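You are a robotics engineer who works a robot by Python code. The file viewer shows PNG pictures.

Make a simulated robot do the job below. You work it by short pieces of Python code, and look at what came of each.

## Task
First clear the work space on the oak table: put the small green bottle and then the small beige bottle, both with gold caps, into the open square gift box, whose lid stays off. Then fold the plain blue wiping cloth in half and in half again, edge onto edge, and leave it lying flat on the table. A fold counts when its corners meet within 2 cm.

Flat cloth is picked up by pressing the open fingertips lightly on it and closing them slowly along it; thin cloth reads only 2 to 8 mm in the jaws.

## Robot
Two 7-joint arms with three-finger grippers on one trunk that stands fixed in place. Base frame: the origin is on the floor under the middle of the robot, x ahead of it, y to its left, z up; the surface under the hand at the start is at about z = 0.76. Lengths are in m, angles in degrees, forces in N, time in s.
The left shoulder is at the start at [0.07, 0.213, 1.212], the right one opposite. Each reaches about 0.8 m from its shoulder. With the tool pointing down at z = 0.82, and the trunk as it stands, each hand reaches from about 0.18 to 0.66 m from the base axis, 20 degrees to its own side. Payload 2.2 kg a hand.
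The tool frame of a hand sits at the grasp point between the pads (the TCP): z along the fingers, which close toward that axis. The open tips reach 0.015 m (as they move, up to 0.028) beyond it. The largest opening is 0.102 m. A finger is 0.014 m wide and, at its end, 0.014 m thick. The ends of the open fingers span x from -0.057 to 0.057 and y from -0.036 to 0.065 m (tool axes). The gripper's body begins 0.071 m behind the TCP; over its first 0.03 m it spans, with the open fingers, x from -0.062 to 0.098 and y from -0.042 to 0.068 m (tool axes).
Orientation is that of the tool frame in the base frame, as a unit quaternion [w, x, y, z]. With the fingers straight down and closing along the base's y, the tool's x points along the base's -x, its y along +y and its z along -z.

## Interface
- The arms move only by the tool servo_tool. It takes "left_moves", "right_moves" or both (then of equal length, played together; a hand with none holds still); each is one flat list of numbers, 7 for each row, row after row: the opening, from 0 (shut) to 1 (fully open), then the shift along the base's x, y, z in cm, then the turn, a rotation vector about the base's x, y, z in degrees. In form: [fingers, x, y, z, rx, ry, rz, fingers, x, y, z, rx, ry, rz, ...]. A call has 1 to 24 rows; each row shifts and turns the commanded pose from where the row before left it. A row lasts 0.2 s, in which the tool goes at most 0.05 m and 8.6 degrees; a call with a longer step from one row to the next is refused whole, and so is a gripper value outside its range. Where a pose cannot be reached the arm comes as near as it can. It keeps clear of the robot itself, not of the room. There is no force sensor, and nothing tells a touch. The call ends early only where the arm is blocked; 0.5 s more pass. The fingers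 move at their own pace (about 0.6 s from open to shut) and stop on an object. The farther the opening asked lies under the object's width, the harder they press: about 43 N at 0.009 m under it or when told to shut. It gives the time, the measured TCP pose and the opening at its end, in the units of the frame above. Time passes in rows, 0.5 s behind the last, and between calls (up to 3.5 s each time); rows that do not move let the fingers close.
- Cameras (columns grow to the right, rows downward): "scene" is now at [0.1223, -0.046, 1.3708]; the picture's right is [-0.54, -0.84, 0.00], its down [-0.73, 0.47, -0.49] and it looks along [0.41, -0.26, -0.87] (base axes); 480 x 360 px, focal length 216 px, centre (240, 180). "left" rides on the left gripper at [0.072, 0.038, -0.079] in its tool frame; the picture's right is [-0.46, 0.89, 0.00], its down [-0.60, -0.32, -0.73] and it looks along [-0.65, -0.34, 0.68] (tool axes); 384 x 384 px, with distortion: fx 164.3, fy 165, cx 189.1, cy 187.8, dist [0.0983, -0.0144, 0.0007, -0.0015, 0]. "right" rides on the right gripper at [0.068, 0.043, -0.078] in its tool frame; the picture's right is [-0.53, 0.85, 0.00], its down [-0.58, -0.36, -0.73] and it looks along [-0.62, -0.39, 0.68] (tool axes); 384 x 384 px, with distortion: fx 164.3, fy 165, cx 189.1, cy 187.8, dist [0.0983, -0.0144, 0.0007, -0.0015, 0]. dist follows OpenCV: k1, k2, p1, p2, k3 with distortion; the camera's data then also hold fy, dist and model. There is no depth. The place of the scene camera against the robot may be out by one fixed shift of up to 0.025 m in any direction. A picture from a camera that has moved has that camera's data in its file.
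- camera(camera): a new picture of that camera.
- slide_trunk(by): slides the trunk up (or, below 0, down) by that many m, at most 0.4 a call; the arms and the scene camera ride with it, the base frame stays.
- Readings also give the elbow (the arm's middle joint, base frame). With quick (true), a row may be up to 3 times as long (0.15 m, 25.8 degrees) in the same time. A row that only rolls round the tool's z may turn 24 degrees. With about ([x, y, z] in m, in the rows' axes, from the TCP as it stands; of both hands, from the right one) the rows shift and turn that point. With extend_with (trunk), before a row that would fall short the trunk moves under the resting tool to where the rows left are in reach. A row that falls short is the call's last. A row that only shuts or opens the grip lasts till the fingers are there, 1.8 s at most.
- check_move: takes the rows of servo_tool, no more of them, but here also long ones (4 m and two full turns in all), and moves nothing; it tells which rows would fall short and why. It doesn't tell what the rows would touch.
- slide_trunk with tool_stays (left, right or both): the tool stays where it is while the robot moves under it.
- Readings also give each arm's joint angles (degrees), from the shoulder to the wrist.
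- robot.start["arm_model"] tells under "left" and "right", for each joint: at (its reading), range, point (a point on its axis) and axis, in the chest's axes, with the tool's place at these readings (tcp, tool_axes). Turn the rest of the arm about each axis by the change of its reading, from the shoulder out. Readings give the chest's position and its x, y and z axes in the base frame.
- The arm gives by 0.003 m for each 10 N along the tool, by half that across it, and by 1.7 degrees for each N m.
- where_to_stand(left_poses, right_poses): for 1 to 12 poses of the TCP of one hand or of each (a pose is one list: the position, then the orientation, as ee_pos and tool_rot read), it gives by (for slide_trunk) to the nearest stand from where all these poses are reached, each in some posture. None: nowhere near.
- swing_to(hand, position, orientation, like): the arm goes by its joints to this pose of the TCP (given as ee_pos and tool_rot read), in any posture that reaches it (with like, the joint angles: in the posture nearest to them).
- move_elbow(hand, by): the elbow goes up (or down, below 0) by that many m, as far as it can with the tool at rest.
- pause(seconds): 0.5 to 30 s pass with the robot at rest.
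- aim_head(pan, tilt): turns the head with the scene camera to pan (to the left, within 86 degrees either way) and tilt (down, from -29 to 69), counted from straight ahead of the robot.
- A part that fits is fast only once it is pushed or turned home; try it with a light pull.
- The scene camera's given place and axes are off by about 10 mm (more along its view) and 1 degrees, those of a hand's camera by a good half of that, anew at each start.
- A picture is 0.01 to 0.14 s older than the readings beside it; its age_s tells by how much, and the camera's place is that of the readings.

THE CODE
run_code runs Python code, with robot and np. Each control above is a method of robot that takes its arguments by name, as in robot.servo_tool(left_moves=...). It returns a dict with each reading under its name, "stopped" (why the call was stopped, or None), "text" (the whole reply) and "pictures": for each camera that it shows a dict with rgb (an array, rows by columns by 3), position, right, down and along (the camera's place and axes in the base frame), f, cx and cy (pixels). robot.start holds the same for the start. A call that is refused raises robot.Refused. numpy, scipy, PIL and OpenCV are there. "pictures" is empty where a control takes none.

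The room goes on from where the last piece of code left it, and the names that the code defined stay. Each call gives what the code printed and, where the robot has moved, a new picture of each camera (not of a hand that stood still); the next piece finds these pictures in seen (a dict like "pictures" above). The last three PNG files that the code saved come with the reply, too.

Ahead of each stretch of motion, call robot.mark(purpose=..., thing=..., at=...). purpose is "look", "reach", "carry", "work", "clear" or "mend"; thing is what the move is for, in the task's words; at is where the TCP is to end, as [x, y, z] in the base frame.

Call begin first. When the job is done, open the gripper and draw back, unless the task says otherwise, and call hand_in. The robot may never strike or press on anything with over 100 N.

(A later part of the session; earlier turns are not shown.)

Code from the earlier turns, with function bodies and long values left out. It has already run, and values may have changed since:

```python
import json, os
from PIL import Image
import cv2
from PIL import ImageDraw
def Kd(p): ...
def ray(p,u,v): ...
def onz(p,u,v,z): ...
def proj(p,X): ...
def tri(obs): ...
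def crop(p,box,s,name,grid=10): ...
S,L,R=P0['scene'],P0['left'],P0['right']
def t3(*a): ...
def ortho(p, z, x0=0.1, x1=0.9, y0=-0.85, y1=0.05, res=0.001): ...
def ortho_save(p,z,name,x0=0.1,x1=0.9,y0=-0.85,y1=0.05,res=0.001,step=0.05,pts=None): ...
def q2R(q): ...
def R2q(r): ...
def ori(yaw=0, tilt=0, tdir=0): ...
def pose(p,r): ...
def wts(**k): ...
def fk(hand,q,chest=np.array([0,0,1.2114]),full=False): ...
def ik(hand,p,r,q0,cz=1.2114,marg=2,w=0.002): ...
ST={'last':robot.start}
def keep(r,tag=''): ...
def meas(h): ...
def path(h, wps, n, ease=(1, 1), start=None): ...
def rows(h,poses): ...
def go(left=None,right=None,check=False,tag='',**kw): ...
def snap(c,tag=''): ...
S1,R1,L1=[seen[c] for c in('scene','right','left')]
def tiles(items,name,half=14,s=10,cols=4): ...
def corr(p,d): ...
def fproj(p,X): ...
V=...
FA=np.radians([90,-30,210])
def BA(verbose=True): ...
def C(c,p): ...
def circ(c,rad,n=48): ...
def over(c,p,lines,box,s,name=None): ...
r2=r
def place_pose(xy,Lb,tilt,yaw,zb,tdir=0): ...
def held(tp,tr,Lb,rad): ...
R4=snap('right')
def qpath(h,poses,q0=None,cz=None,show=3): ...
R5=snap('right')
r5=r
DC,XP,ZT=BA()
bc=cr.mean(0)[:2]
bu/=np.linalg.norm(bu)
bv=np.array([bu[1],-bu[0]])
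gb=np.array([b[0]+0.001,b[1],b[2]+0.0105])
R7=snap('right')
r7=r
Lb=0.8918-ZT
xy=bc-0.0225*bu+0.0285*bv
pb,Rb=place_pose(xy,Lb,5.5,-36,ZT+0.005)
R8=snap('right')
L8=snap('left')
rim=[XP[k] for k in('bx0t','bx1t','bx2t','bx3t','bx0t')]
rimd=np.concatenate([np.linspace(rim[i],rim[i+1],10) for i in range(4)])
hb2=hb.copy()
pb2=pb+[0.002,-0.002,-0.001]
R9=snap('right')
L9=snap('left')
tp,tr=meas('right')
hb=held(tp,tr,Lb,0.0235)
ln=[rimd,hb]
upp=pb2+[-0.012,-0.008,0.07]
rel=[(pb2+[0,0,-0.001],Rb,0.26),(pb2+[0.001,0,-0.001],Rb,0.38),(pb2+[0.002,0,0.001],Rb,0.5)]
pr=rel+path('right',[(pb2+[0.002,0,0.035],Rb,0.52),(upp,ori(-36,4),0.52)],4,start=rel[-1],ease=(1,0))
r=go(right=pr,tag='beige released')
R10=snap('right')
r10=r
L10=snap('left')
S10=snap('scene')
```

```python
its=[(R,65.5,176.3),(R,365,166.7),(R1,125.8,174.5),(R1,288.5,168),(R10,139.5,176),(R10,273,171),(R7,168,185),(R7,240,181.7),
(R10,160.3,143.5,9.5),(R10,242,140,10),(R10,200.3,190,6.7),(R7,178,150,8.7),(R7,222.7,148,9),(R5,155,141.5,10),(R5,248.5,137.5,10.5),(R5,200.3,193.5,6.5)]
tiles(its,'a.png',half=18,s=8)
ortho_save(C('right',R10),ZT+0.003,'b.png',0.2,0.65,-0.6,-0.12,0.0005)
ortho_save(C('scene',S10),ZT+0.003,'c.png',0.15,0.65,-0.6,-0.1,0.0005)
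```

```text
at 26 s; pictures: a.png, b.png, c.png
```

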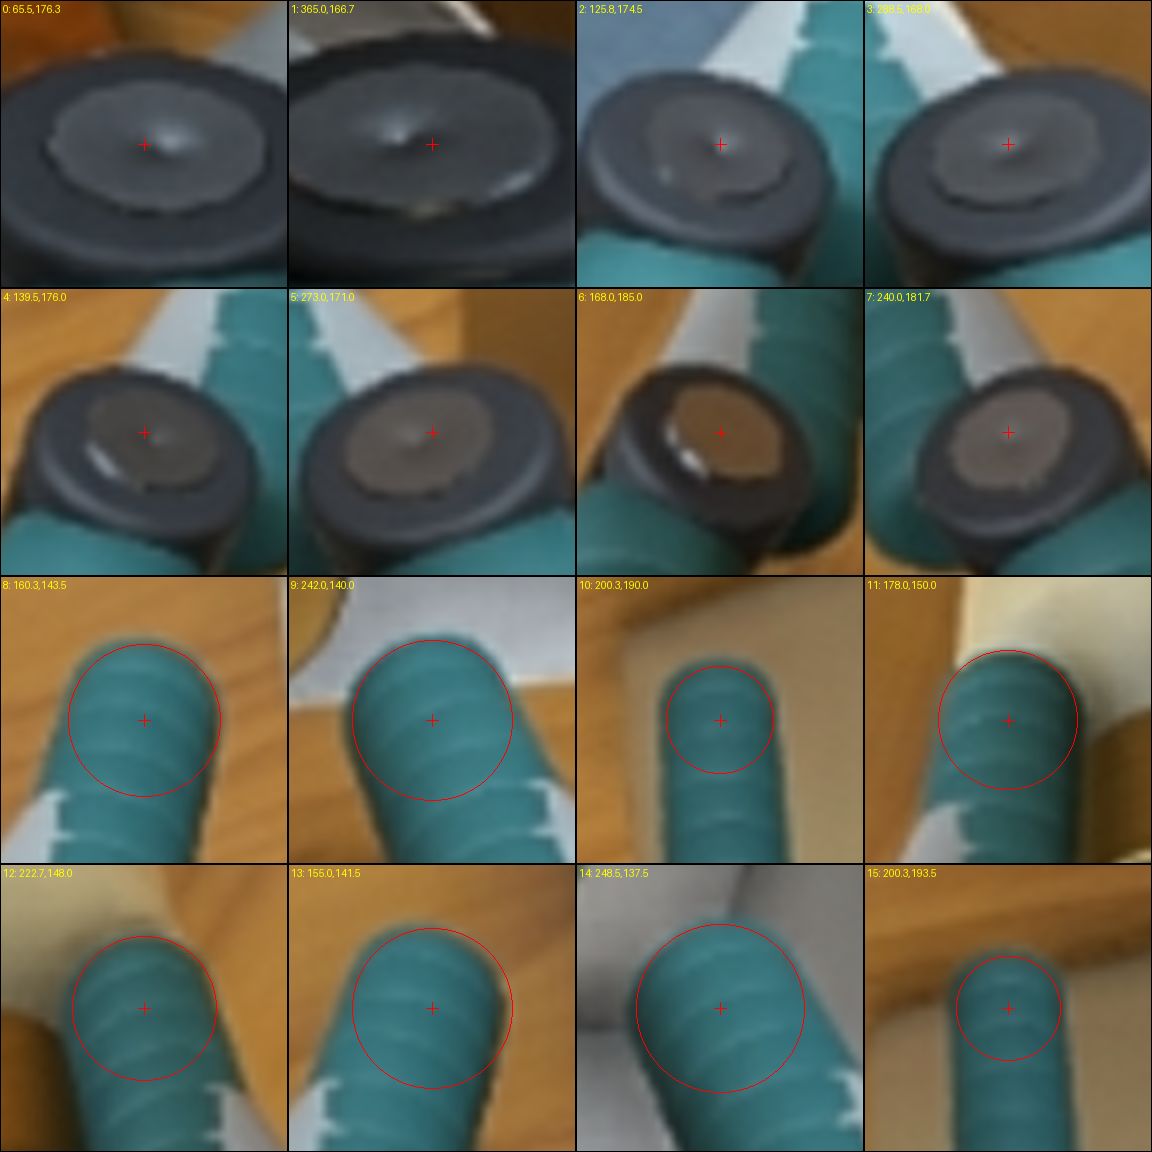

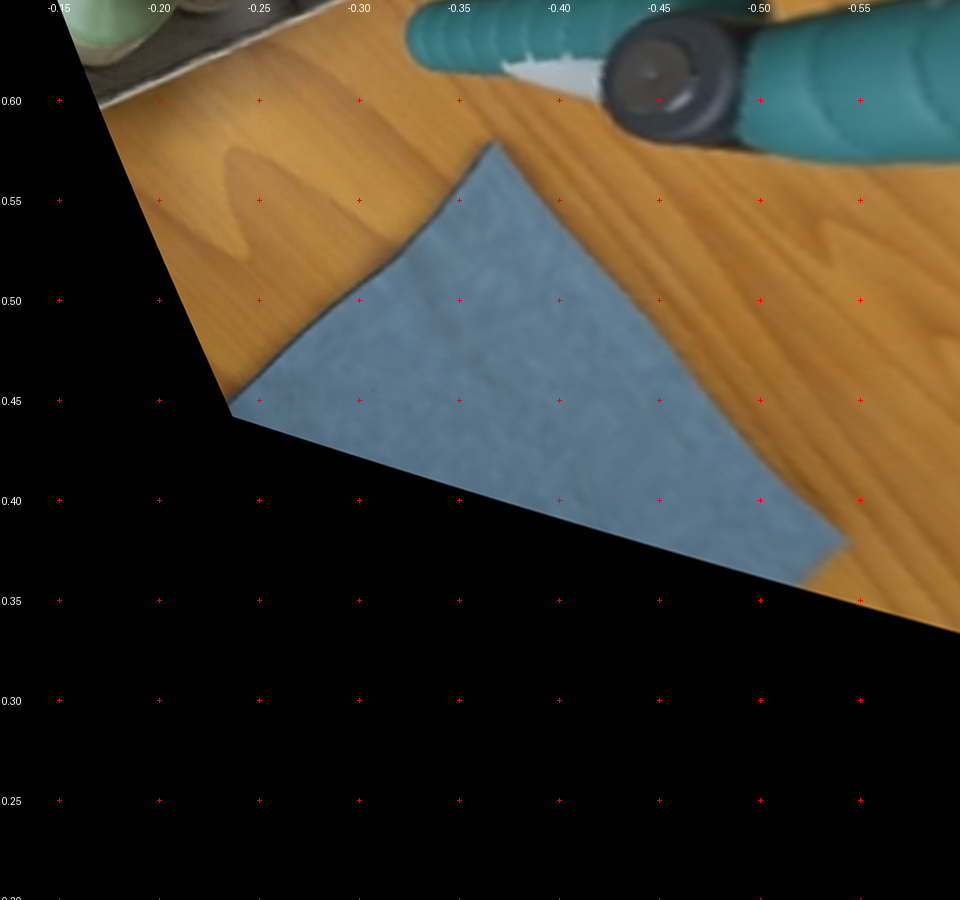

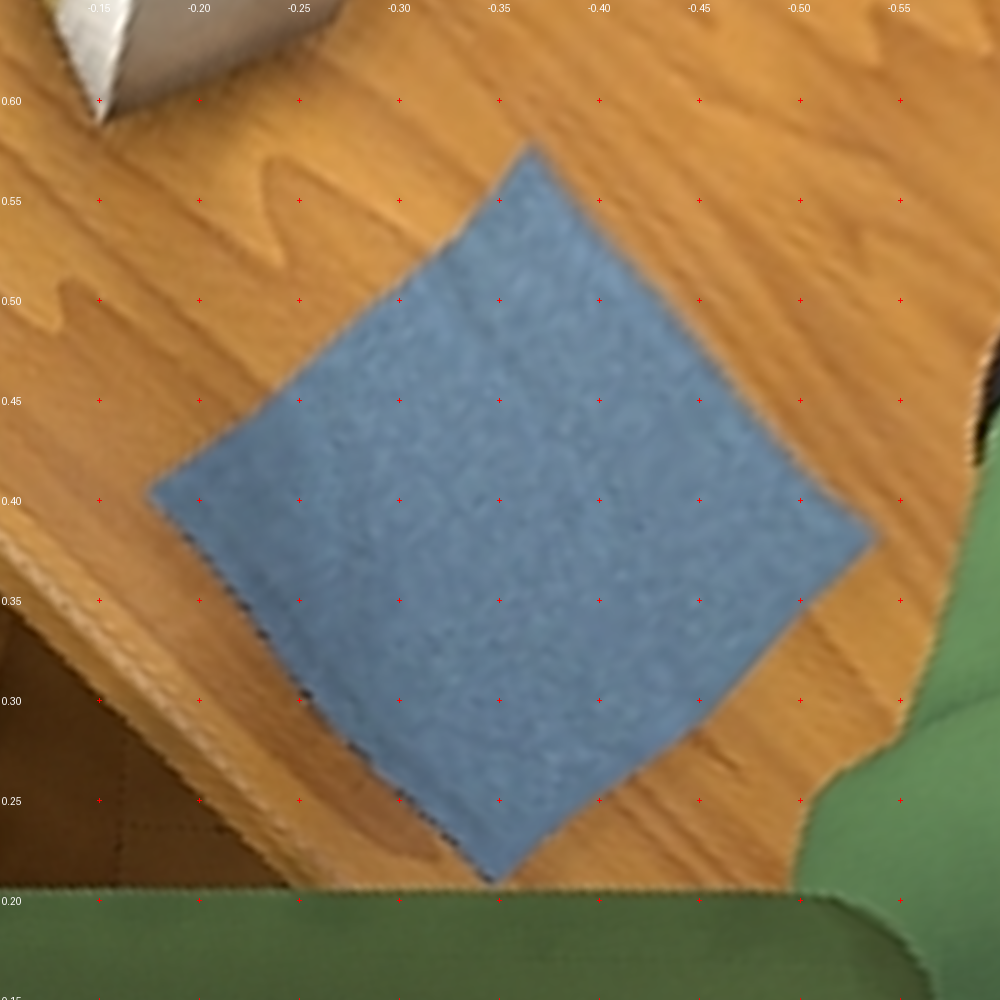

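```python
def in_finger_plane(p,rd,h,k,u,v,off=0):
    o,d=ray(C(h,p),u,v); tp=np.array(rd[h+'_ee_pos']); tr=q2R(rd[h+'_tool_rot'])
    o=tr.inv().apply(o-tp); d=tr.inv().apply(d)
    e=np.array([np.cos(FA[k]),np.sin(FA[k]),0]); n=np.array([-e[1],e[0],0]); n=n*np.sign(n@o)
    t=(off-n@o)/(n@d); X=o+t*d; return round(X@e,4),round(X[2],4)
for p,rd,a,b_ in [(R,robot.start,(67.5,176),(361.5,165.5)),(R1,r2 if 0 else V['R1'][2],(126.2,174.7),(288.7,168)),(R10,r10,(141,176.5),(271,171.3)),(R7,r7,(168.7,185),(240,182))]:
    print('knuckle',rd['right_opening'],in_finger_plane(p,rd,'right',1,*a,0.009),in_finger_plane(p,rd,'right',0,*b_,0.009))
for p,rd,a,b_ in [(R,robot.start,(119,137.6),(287,129.8)),(R1,V['R1'][2],(150.3,140.5),(252.3,135.8)),(R5,r5,(154.3,141.3),(248.7,137.3)),(R10,r10,(160.2,143),(241.8,139.5)),(R7,r7,(178.4,150),(222.6,148))]:
    print('tip',rd['right_opening'],in_finger_plane(p,rd,'right',1,*a),in_finger_plane(p,rd,'right',0,*b_))
```

```text
knuckle 0.0997 (np.float64(0.0639), np.float64(-0.0325)) (np.float64(0.0642), np.float64(-0.0322))
knuckle 0.0639 (np.float64(0.0468), np.float64(-0.0205)) (np.float64(0.0477), np.float64(-0.0203))
knuckle 0.0506 (np.float64(0.0391), np.float64(-0.0209)) (np.float64(0.0419), np.float64(-0.0219))
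knuckle 0.0216 (np.float64(0.0254), np.float64(-0.0203)) (np.float64(0.0264), np.float64(-0.0201))
tip 0.0997 (np.float64(0.0575), np.float64(0.0135)) (np.float64(0.0574), np.float64(0.0143))
tip 0.0639 (np.float64(0.0406), np.float64(0.0275)) (np.float64(0.0413), np.float64(0.0271))
tip 0.0595 (np.float64(0.0372), np.float64(0.0273)) (np.float64(0.0385), np.float64(0.0263))
tip 0.0506 (np.float64(0.0322), np.float64(0.0274)) (np.float64(0.0352), np.float64(0.0248))
tip 0.0216 (np.float64(0.0183), np.float64(0.0277)) (np.float64(0.0198), np.float64(0.0269))
at 26 s; pictures: none, as the robot has not moved
```

```python
import time, shutil
print(os.cpu_count(), shutil.which('gcc'), shutil.which('cc'))
cA,cB,cC=XP['cA'],XP['cB'],XP['cC']; cD=onz(C('scene',S),305.7,208.2,ZT+0.002); print(cA,cB,cC,cD)
print([np.linalg.norm(a-b_).round(4) for a,b_ in((cA,cB),(cB,cC),(cC,cD),(cD,cA))])
qL=np.array(ST['last']['left_joint angles'])
q0=np.array(robot.start['left_joint angles'])
for nm,p in [("A'",(0.405,-0.21,0.783)),('midAD',(0.33,-0.28,0.90)),("D'",(0.25,-0.35,0.79))]:
    for cz in(1.212,1.06):
        for t in (0,5,10,15,20,30,40,50):
            q,e,ea=ik('left',np.array(p),ori(-30,t,-80),q0,cz)
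            if e<0.001: print(nm,cz,t,np.round(q)); break
```

```text
2 None None
[ 0.4049 -0.1727  0.7572] [ 0.5802 -0.3656  0.7566] [ 0.3823 -0.54    0.7571] [ 0.2074 -0.3486  0.7571]
[np.float64(0.2606), np.float64(0.2638), np.float64(0.2592), np.float64(0.2645)]
A' 1.212 10 [  58.  -21.  -92.   49. -118.   68. -137.]
A' 1.06 5 [  85.  -21.  -98.   62.  -91.   77. -127.]
midAD 1.212 30 [  74.  -17. -101.   82. -117.   54. -104.]
midAD 1.06 30 [  91.  -16.  -86.   88. -102.   66. -103.]
D' 1.212 50 [  39.  -20. -103.   67. -161.   34.  -98.]
D' 1.06 50 [  60.  -21.  -97.   90. -149.   53.  -88.]
at 26 s; pictures: none, as the robot has not moved
```

```python
e1=(cB-cA+cC-cD); e1[2]=0; e1/=np.linalg.norm(e1)
e2=(cD-cA+cC-cB); e2[2]=0; e2/=np.linalg.norm(e2)
print(e1,e2,np.degrees(np.arctan2(e1[1],e1[0])),np.degrees(np.arctan2(e2[1],e2[0])))
def ext(op): 
    dr=(op-0.042)/2; return 0.028-(0.036-np.sqrt(0.036**2-dr**2))
YW=-48.4
g1=(cA+cB)/2+e2*0.047; g1[2]=0.84
robot.mark(purpose='reach',thing='blue wiping cloth',at=list(g1))
pr=path('right',[(np.array([0.54,-0.275,0.925]),ori(-43,1),0.53),(g1,ori(YW),0.55)],8)
r=go(right=pr,tag='above mid AB'); R11=snap('right'); S11=snap('scene'); r11=r
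crop(R11,(0,0,384,300),3,'a.png',grid=20)
```

```text
[ 0.6736 -0.7391  0.    ] [-0.7486 -0.6631  0.    ] -47.654026492808896 -138.46654939303744
right pos [ 0.4576 -0.3012  0.8404] err mm [ 0.2 -0.9  0.4] rot err [ 0.2 -0.1 -0. ] open 0.0535 q [61.9, 57.9, -81.9, 97.2, -106.8, 76.2, -91.4]
stopped None t 27.8 chest [0.0001, 0.0004, 1.2119]
at 28 s; pictures: scene, right, a.png
```

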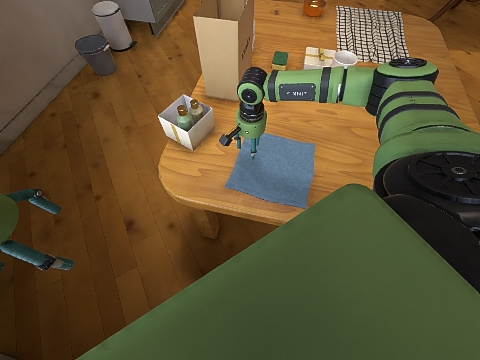

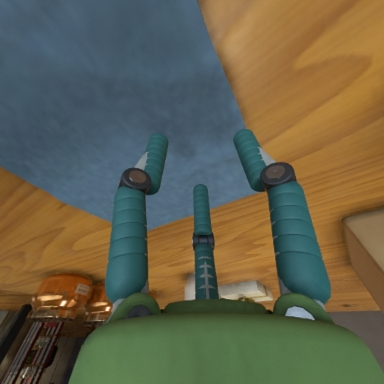

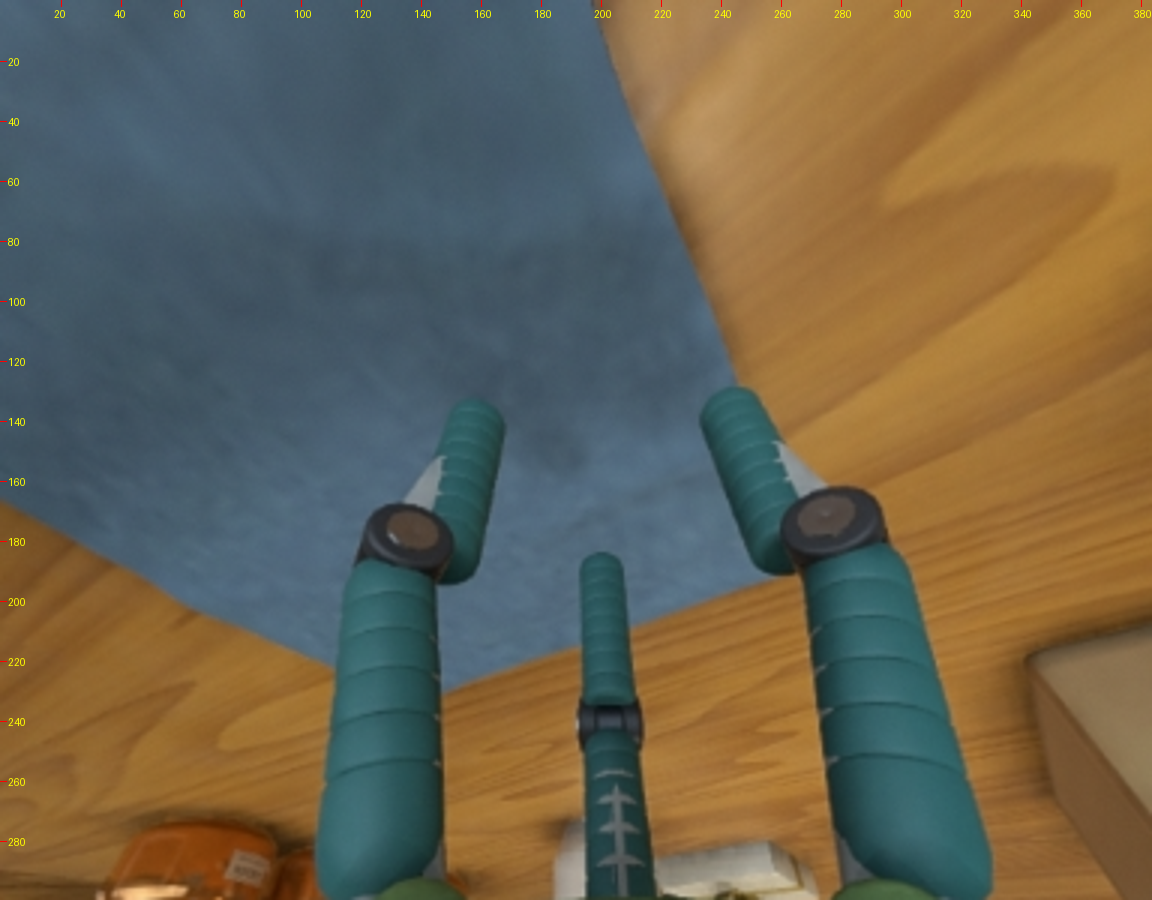

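```python
def clothmask(rgb):
    f=rgb.astype(float); r_,g_,b_=f[...,0],f[...,1],f[...,2]
    return (b_>r_+4)&(b_>g_+3)&(g_-r_<0.55*(b_-r_)+8)
def tipsw(p,r_,op,z=None):
    rho=op/2+0.007; return np.array(p)+r_.apply(np.stack([rho*np.cos(FA),rho*np.sin(FA),np.full(3,ext(op))],1))
def outline(c,p,z):
    f=cv2.resize(p['rgb'].astype(np.float32),None,fx=4,fy=4,interpolation=cv2.INTER_CUBIC)
    m=((f[...,2]-f[...,0])>-25)&(f[...,2]>f[...,1]-22)&((f[...,1]-f[...,0])<32)
    n,lab,st,_=cv2.connectedComponentsWithStats(m.astype(np.uint8)); q=C(c,p)
    u,v=fproj(q,np.array([0.44,-0.36,z]))[0]; k=lab[int(np.clip(v*4,0,f.shape[0]-1)),int(np.clip(u*4,0,f.shape[1]-1))]
    if k==0: k=1+np.argmax(st[1:,4])
    cs=max(cv2.findContours((lab==k).astype(np.uint8),cv2.RETR_EXTERNAL,cv2.CHAIN_APPROX_NONE)[0],key=len)[:,0]
    return np.array([onz(q,(a+.5)/4-.5,(b_+.5)/4-.5,z) for a,b_ in cs[::2]])
im=Image.new('RGB',(1400,1000),'white');d=ImageDraw.Draw(im)
for (c,p,col) in(('scene',S10,'red'),('right',R1,'blue'),('right',R11,'green'),('right',R,'orange'),('right',R4,'magenta'),('left',L,'black')):
    o=outline(c,p,ZT+0.002); a=(o-cA)@e1; f=(o-cA)@e2
    for x,y in zip(a,f):
        if abs(y)<0.02: d.point((50+x*5000,130-y*10000),fill=col)
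        if abs(y-0.263)<0.02: d.point((50+x*5000,380-(y-0.263)*10000),fill=col)
        if abs(x)<0.02: d.point((50+y*5000,630-x*10000),fill=col)
        if abs(x-0.26)<0.02: d.point((50+y*5000,880-(x-0.26)*10000),fill=col)
for i in range(27): d.line([50+i*50,0,50+i*50,1000],fill=(225,225,225)); d.text((50+i*50,0),str(i),fill='black')
im.save('a.png')
o=ortho(C('right',R11),ZT+0.002,0.3,0.62,-0.5,-0.18,0.0003).astype(float); o=np.clip((o-o[400:600,400:600].mean((0,1)))*4+128,0,255).astype(np.uint8); Image.fromarray(o).save('b.png')
```

```text
at 28 s; pictures: a.png, b.png
```

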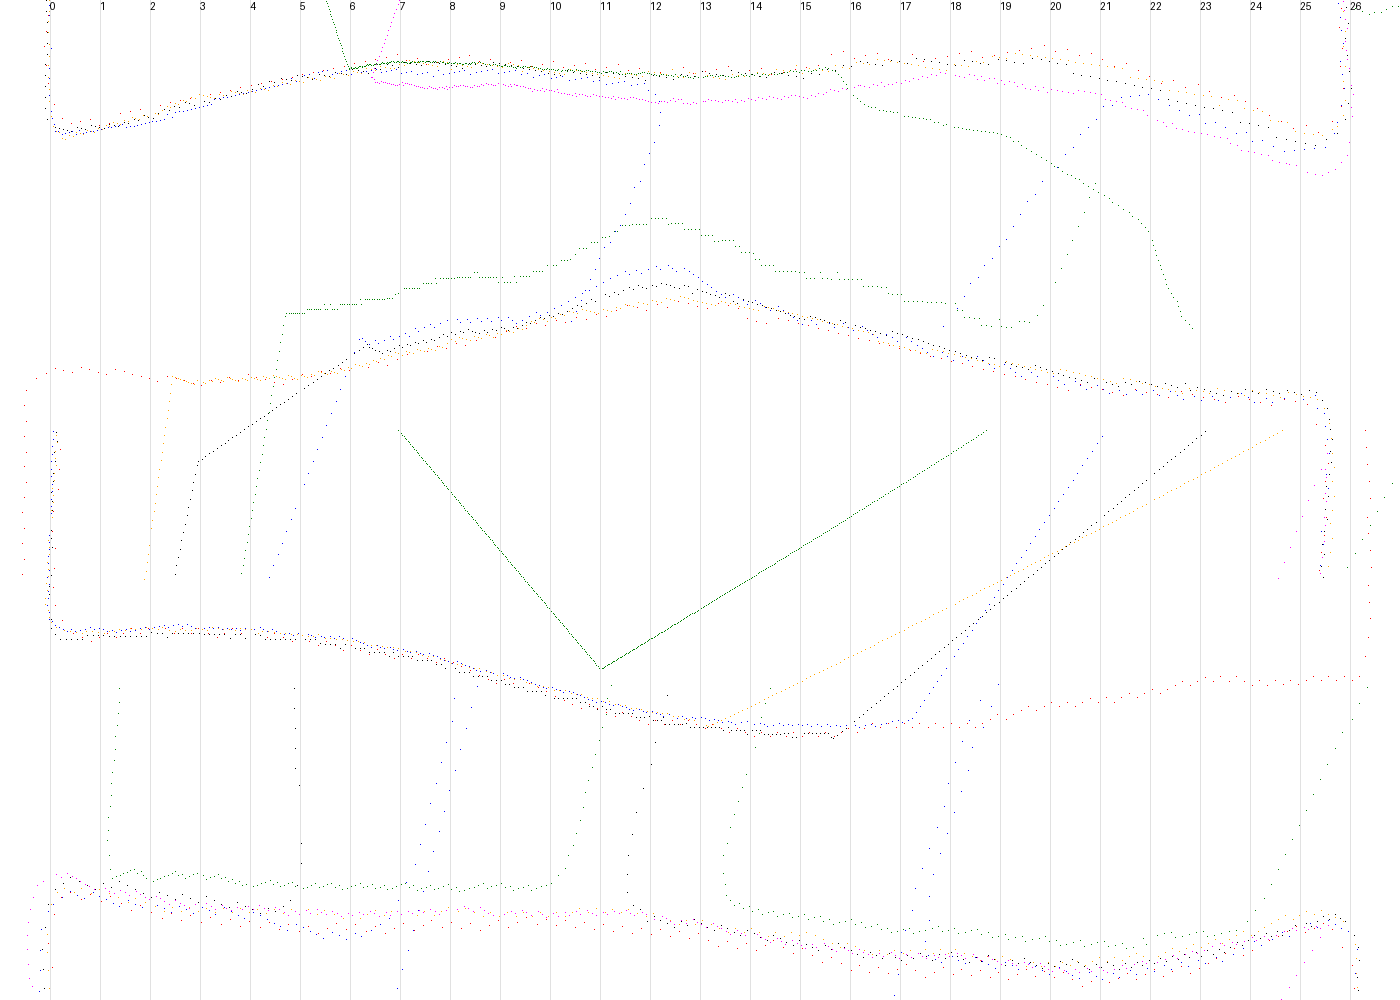

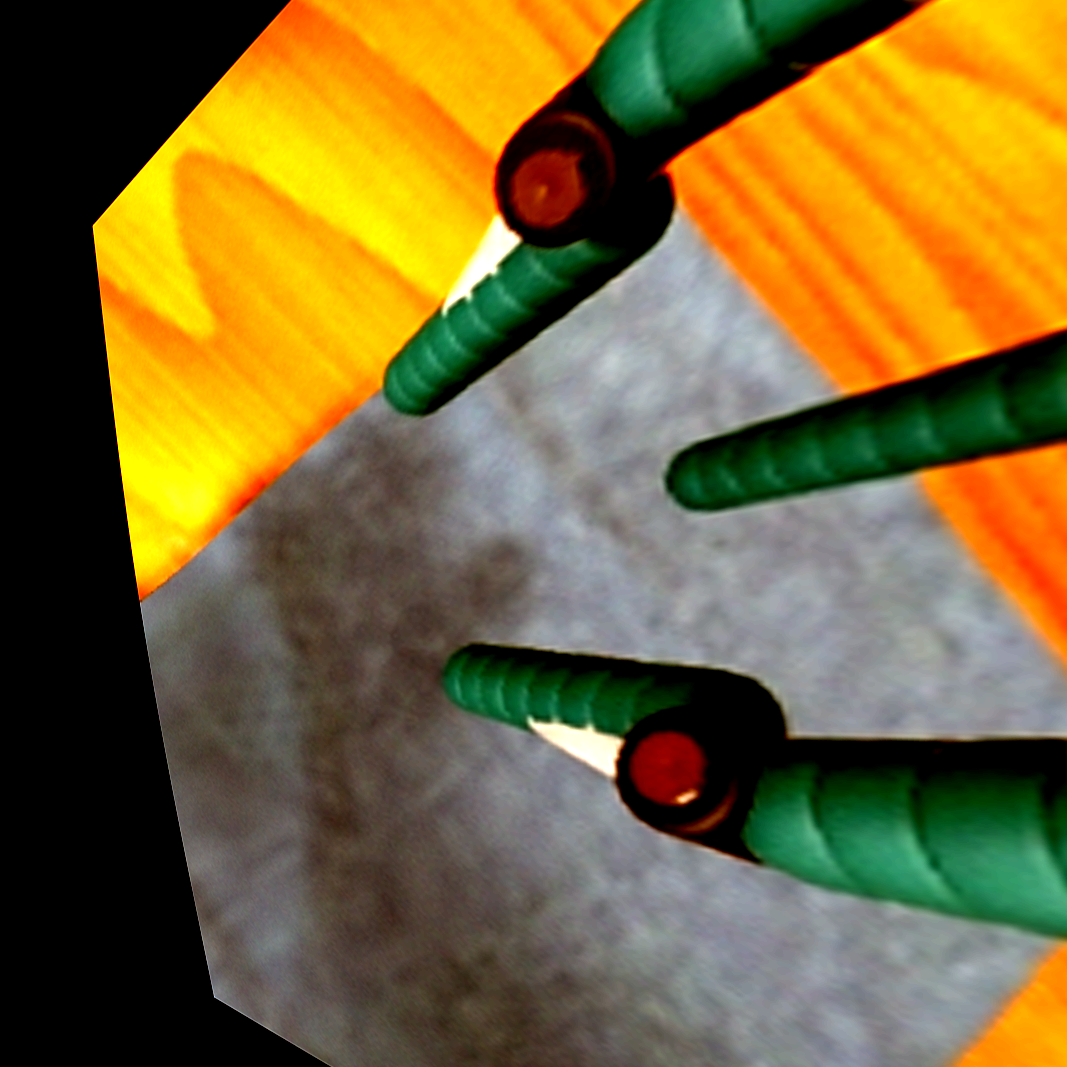

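```python
g1=(cA+cB)/2+e2*0.044; g1[2]=0.785
robot.mark(purpose='reach',thing='blue wiping cloth',at=list(g1))
pr=[(g1+[0,0,dz],ori(YW),0.55) for dz in(0.038,0.018,0.006,0)]
r=go(right=pr,tag='touch mid AB'); R12=snap('right'); S12=snap('scene'); r12=r
tp,tr=meas('right'); tw=tipsw(tp,tr,r['right_opening']); print(tw)
over('right',R12,[circ(t,0.007) for t in tw],(100,60,320,260),5,'a.png')
```

```text
right pos [ 0.4608 -0.2988  0.7891] err mm [ 1.2 -0.5  4.1] rot err [-0.1 -0.2 -0. ] open 0.0535 q [57.3, 53.8, -83.6, 90.2, -110.1, 70.2, -92.8]
stopped None t 29.0 chest [-0.0024, 0.0015, 1.2108]
[[ 0.4861 -0.2764  0.7616]
 [ 0.4289 -0.2882  0.7614]
 [ 0.4677 -0.3319  0.7616]]
at 29 s; pictures: scene, right, a.png
```

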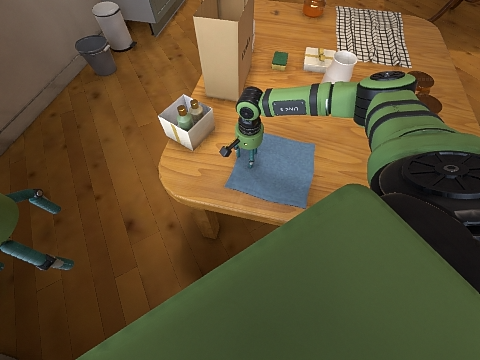

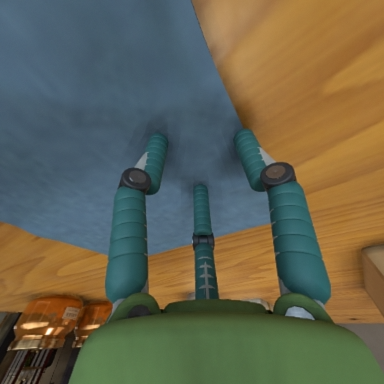

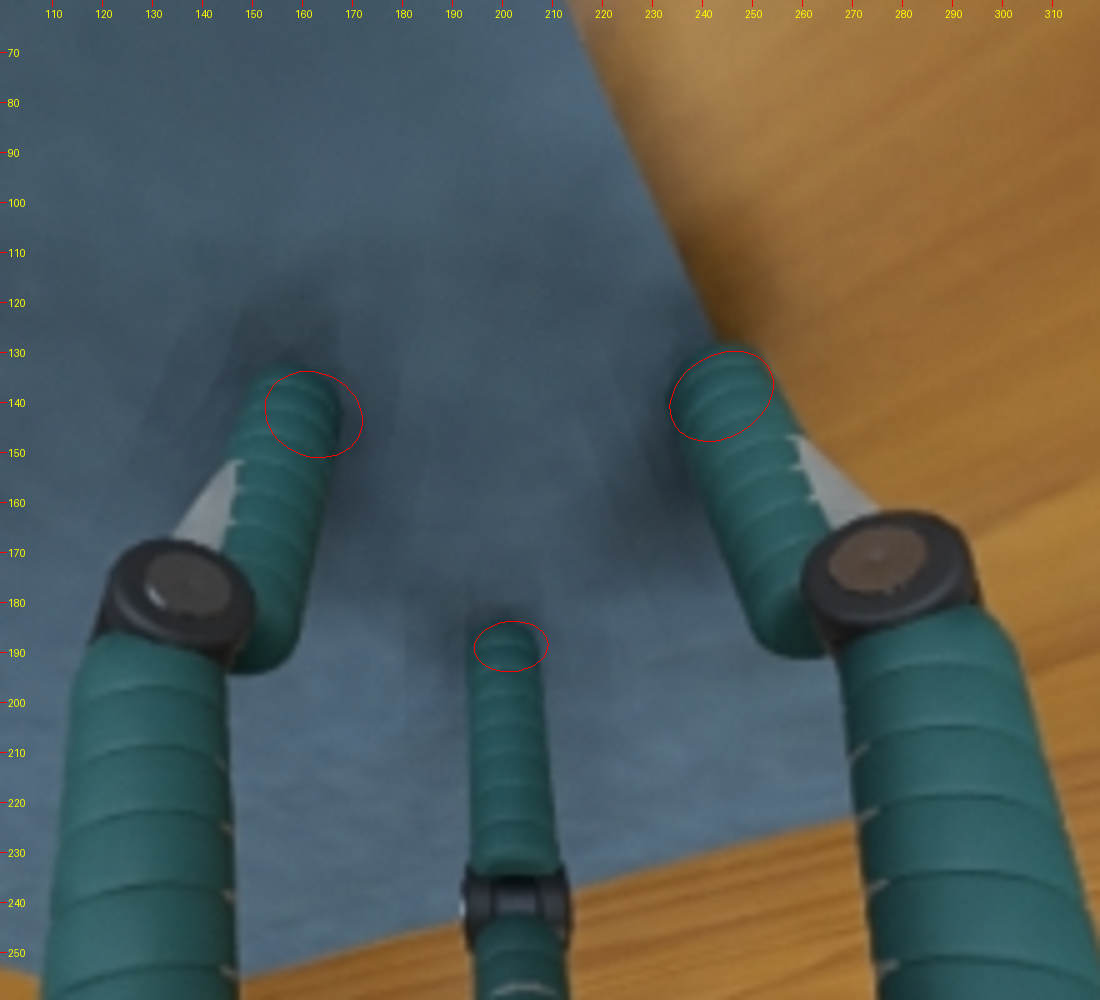

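```python
robot.mark(purpose='work',thing='blue wiping cloth',at=list(g1+e2*0.011))
pr=[]
for op in np.linspace(0.056,0,11)[1:]:
    p=g1+e2*0.011*(0.056-op)/0.056; p[2]=0.7585+ext(max(op,0.006)); pr.append((p,ori(YW),op/0.102))
r=go(right=pr,tag='pinch1'); R13=snap('right'); S13=snap('scene'); r13=r
crop(R13,(60,20,340,260),4,'a.png',grid=20); crop(S13,(200,110,330,220),8,'b.png')
```

```text
right pos [ 0.4553 -0.3011  0.7896] err mm [3.9 4.5 7.9] rot err [ 0.2 -1.   0.1] open 0.0064 q [56.7, 55.4, -83.5, 91.8, -110.4, 69.0, -92.8]
stopped None t 31.2 chest [-0.0011, 0.0005, 1.2105]
at 31 s; pictures: scene, right, a.png, b.png
```

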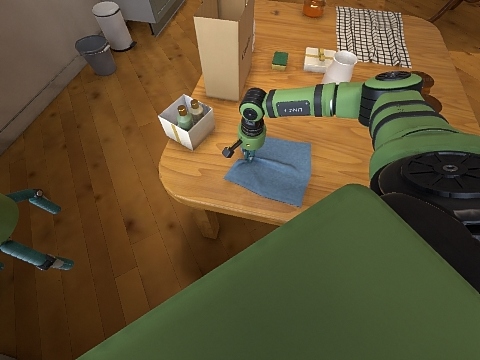

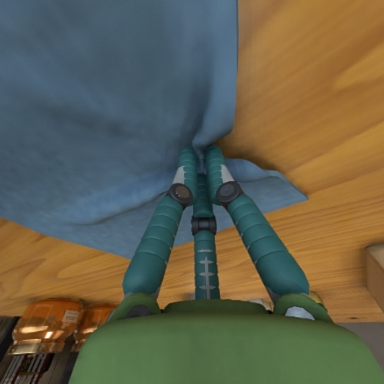

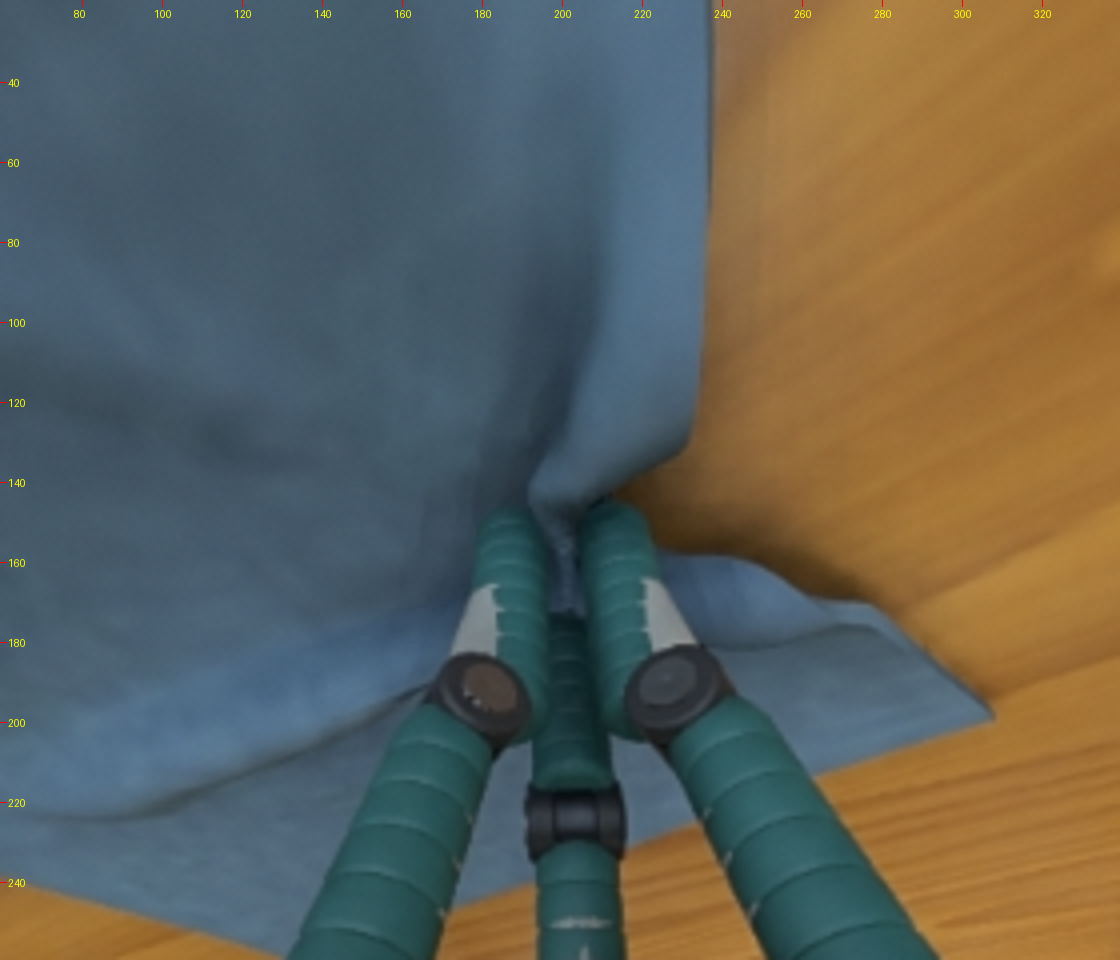

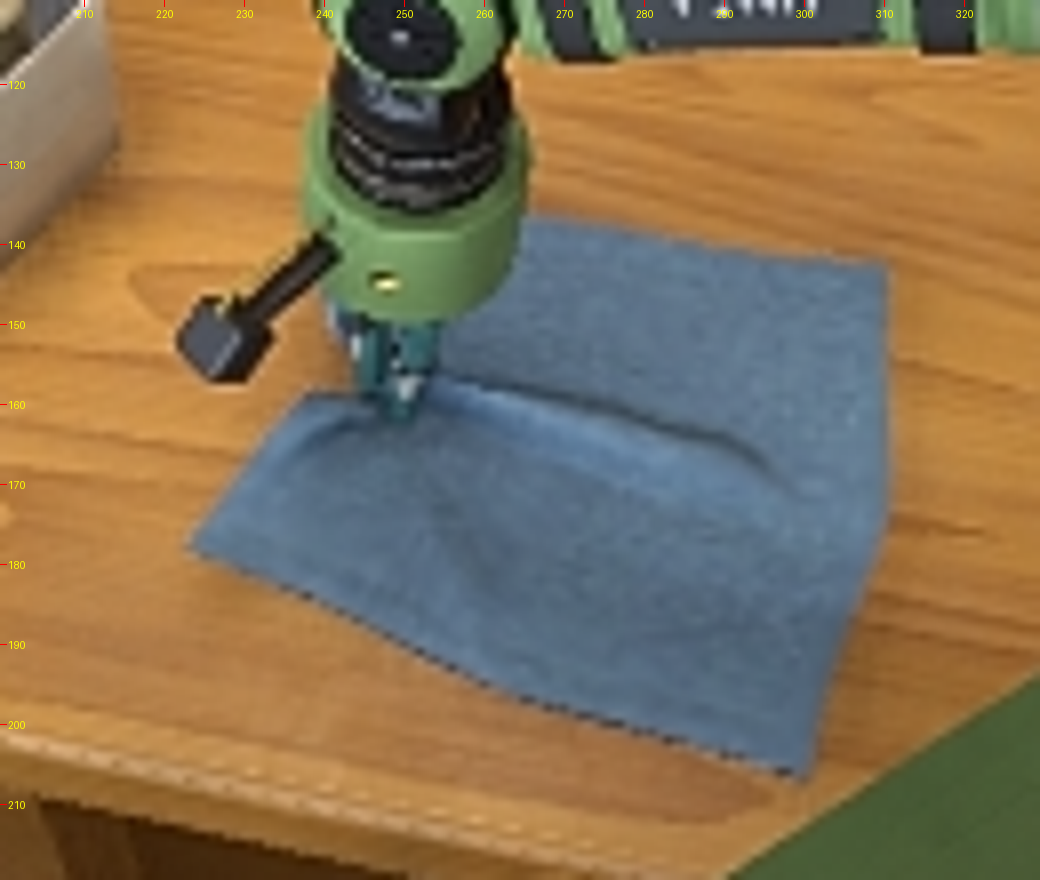

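```python
M0=(cA+cB)/2; M0[2]=0.7615
def cp(f,h,a=0,R_=None):
    # TCP for finger tips at f along the fold, h above the cloth
    R_=R_ or ori(YW); return M0+e2*f+e1*a+np.array([0,0,h])-R_.apply([0,0,0.027])
robot.mark(purpose='work',thing='blue wiping cloth',at=list(cp(0.115,0.085)))
pr=path('right',[(cp(0.058,0.02),ori(YW),0),(cp(0.08,0.06),ori(YW),0),(cp(0.115,0.085),ori(YW),0)],7)
r=go(right=pr,tag='lift1'); R14=snap('right'); S14=snap('scene'); r14=r; L14=snap('left')
crop(R14,(0,0,384,300),3,'a.png',grid=20); crop(S14,(200,100,330,220),8,'b.png'); crop(L14,(0,120,130,260),7,'c.png')
```

```text
right pos [ 0.4056 -0.3445  0.8751] err mm [-0.9  0.9  1.6] rot err [ 0.1 -0.4  0.2] open 0.0064 q [61.1, 72.1, -79.5, 109.9, -104.4, 76.7, -93.1]
stopped None t 33.1 chest [0.0001, 0.0005, 1.2113]
at 33 s; pictures: scene, right, a.png, b.png, c.png
```

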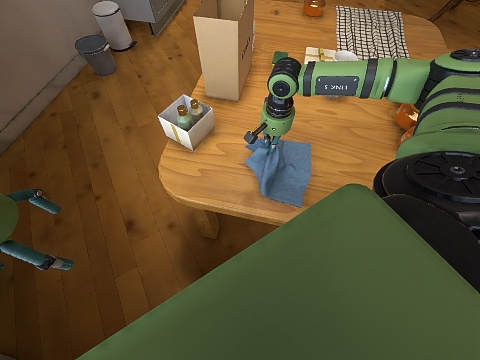

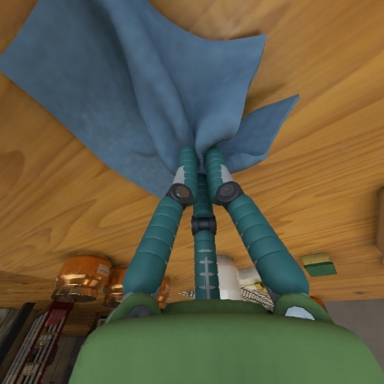

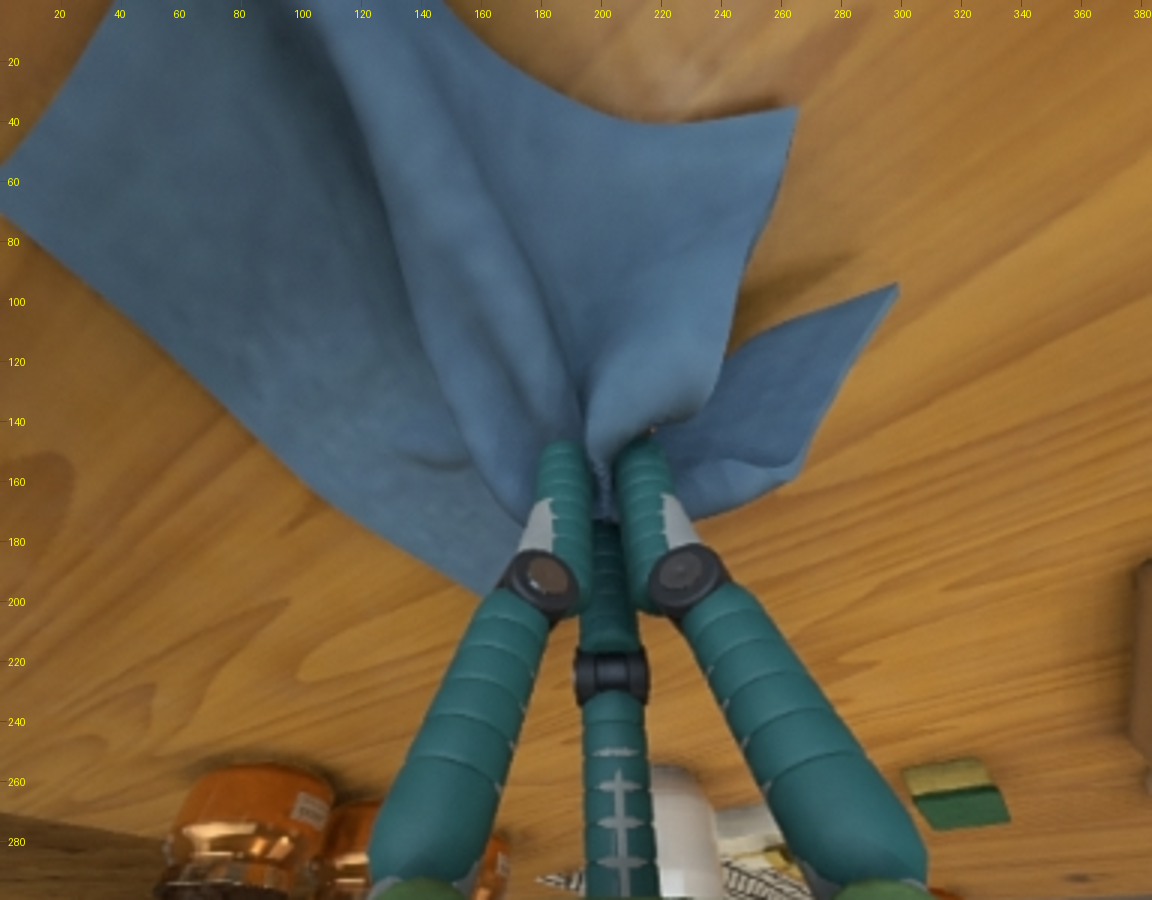

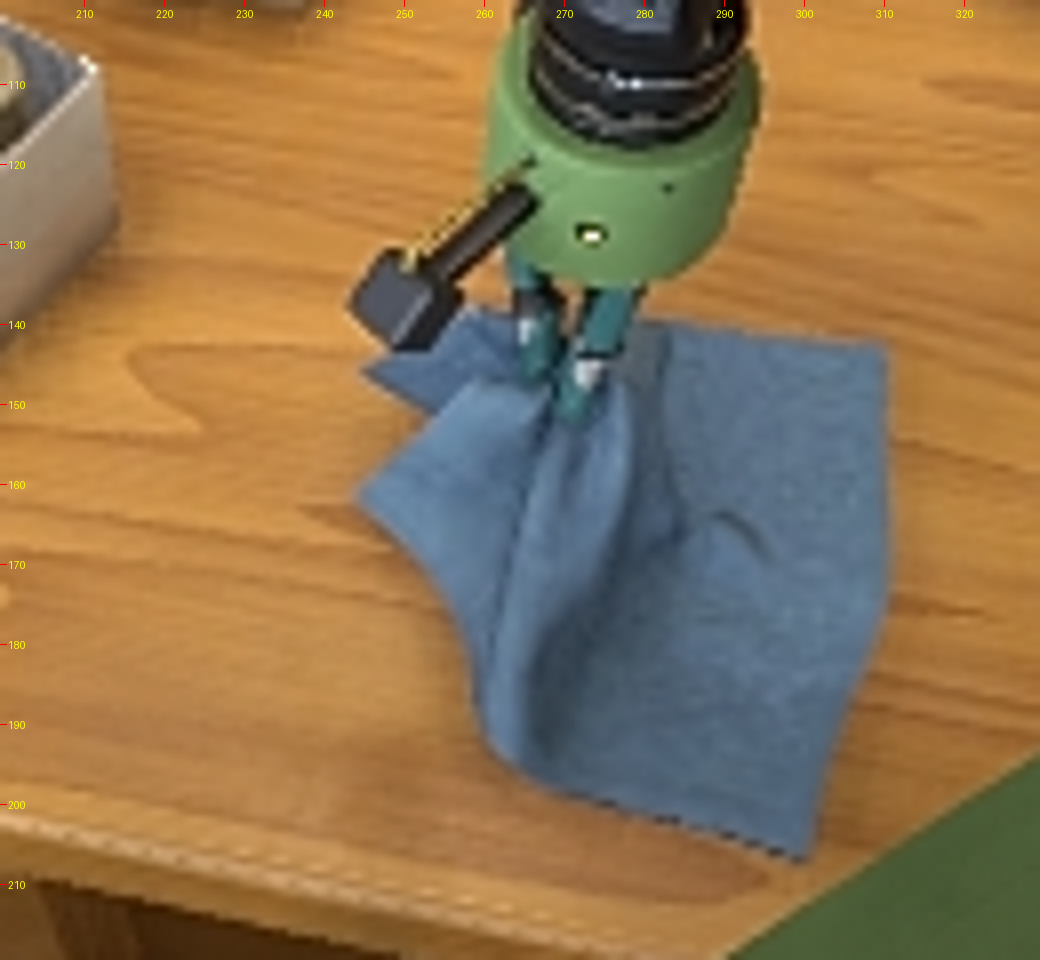

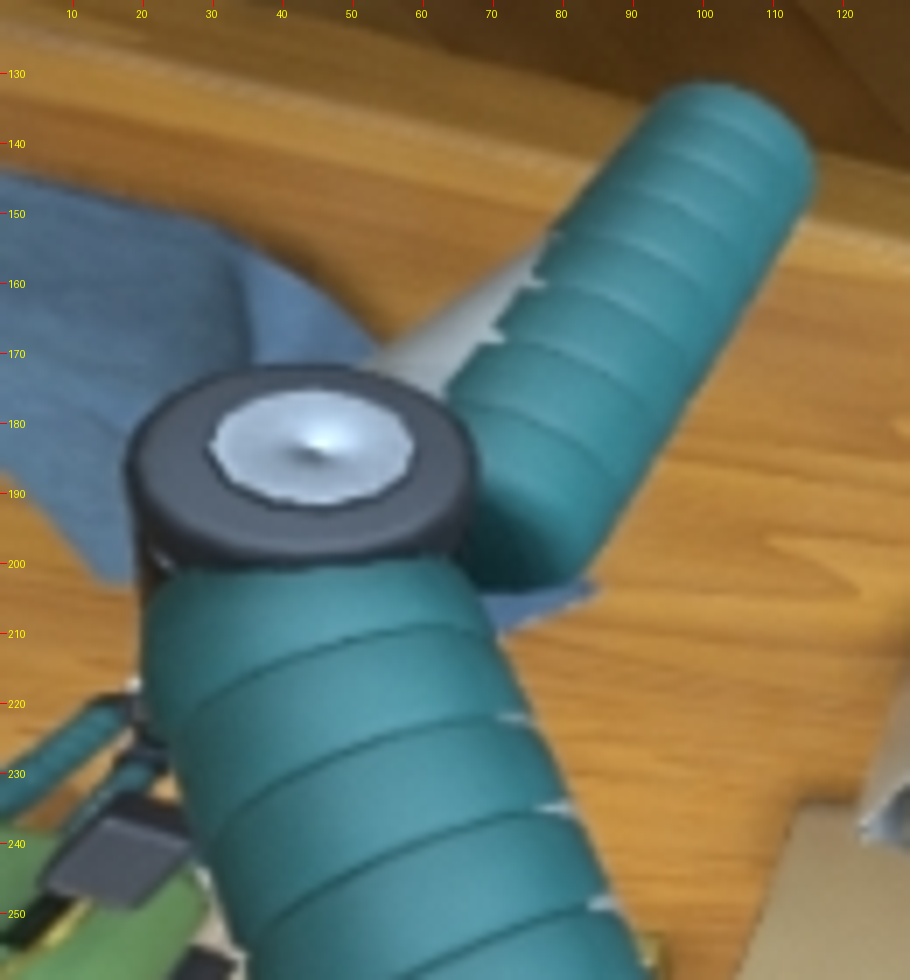

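```python
def T3(*o): return tri([(C(c,p),u,v) for c,p,u,v in o])
def cl(X): 
    X=np.atleast_2d(X)-M0; return np.stack([X@e1,X@e2,X[:,2]],1).round(4)
for nm,o in [('A',[('scene',S14,243.8,161.3),('right',R14,265,35)]),('B',[('scene',S14,244.5,145.7),('right',R14,298.7,94.5),('left',L14,85.3,204)]),('kinkA',[('scene',S14,258,147),('right',R14,237,131)])]:
    X,e=T3(*o); print(nm,X,e,cl(X))
for nm,u,v in [('C',310.5,143),('D',300.7,207),('midCD',310.5,175),('near bend',262,194)]: print(nm,cl(onz(C('scene',S14),u,v,0.76)))
for nm,u,v in [('A13',223,178),('C13',310.5,143),('D13',300.7,207)]: print(nm,cl(onz(C('scene',S13),u,v,0.76)))
print('B13',cl(onz(C('right',R13),308,198.5,0.76)))
print('orig',cl(np.array([cA,cB,cC,cD])))
print('tips',cl(tipsw(*meas('right'),0.0064)))
for k,(u,v) in((1,(187.3,154)),(0,(213.3,153))): print(in_finger_plane(R14,r14,'right',k,u,v))
for k,(u,v) in((1,(181,191)),(0,(225.5,189.5))): print(in_finger_plane(R14,r14,'right',k,u,v,0.009))
import importlib.util as iu
print({m:bool(iu.find_spec(m)) for m in('numba','matplotlib','torch','jax')})
```

```text
A [ 0.4472 -0.275   0.7699] [0.0007, 0.0007] [[-0.0263  0.0378  0.0084]]
B [ 0.4942 -0.3071  0.7809] [0.0012, 0.0009, 0.0004] [[0.0292 0.024  0.0194]]
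kinkA [ 0.4282 -0.3162  0.8424] [0.0017, 0.0017] [[-0.0086  0.0794  0.0809]]
C [[ 0.1209  0.2468 -0.0015]]
D [[-0.1352  0.2503 -0.0015]]
midCD [[-0.0133  0.2643 -0.0015]]
near bend [[-0.1242  0.126  -0.0015]]
A13 [[-0.1026 -0.0113 -0.0015]]
C13 [[ 0.1209  0.2467 -0.0015]]
D13 [[-0.1359  0.2502 -0.0015]]
B13 [[ 0.0987 -0.0165 -0.0015]]
orig [[-0.1303  0.0017 -0.0043]
 [ 0.1303 -0.0017 -0.0049]
 [ 0.1259  0.2621 -0.0044]
 [-0.1334  0.2662 -0.0044]]
tips [[-0.0027  0.1047  0.0904]
 [-0.0117  0.1201  0.0902]
 [ 0.006   0.12    0.0903]]
(np.float64(0.0102), np.float64(0.0311))
(np.float64(0.0131), np.float64(0.029))
(np.float64(0.0178), np.float64(-0.0188))
(np.float64(0.0196), np.float64(-0.0194))
{'numba': False, 'matplotlib': False, 'torch': False, 'jax': False}
at 33 s; pictures: none, as the robot has not moved
```

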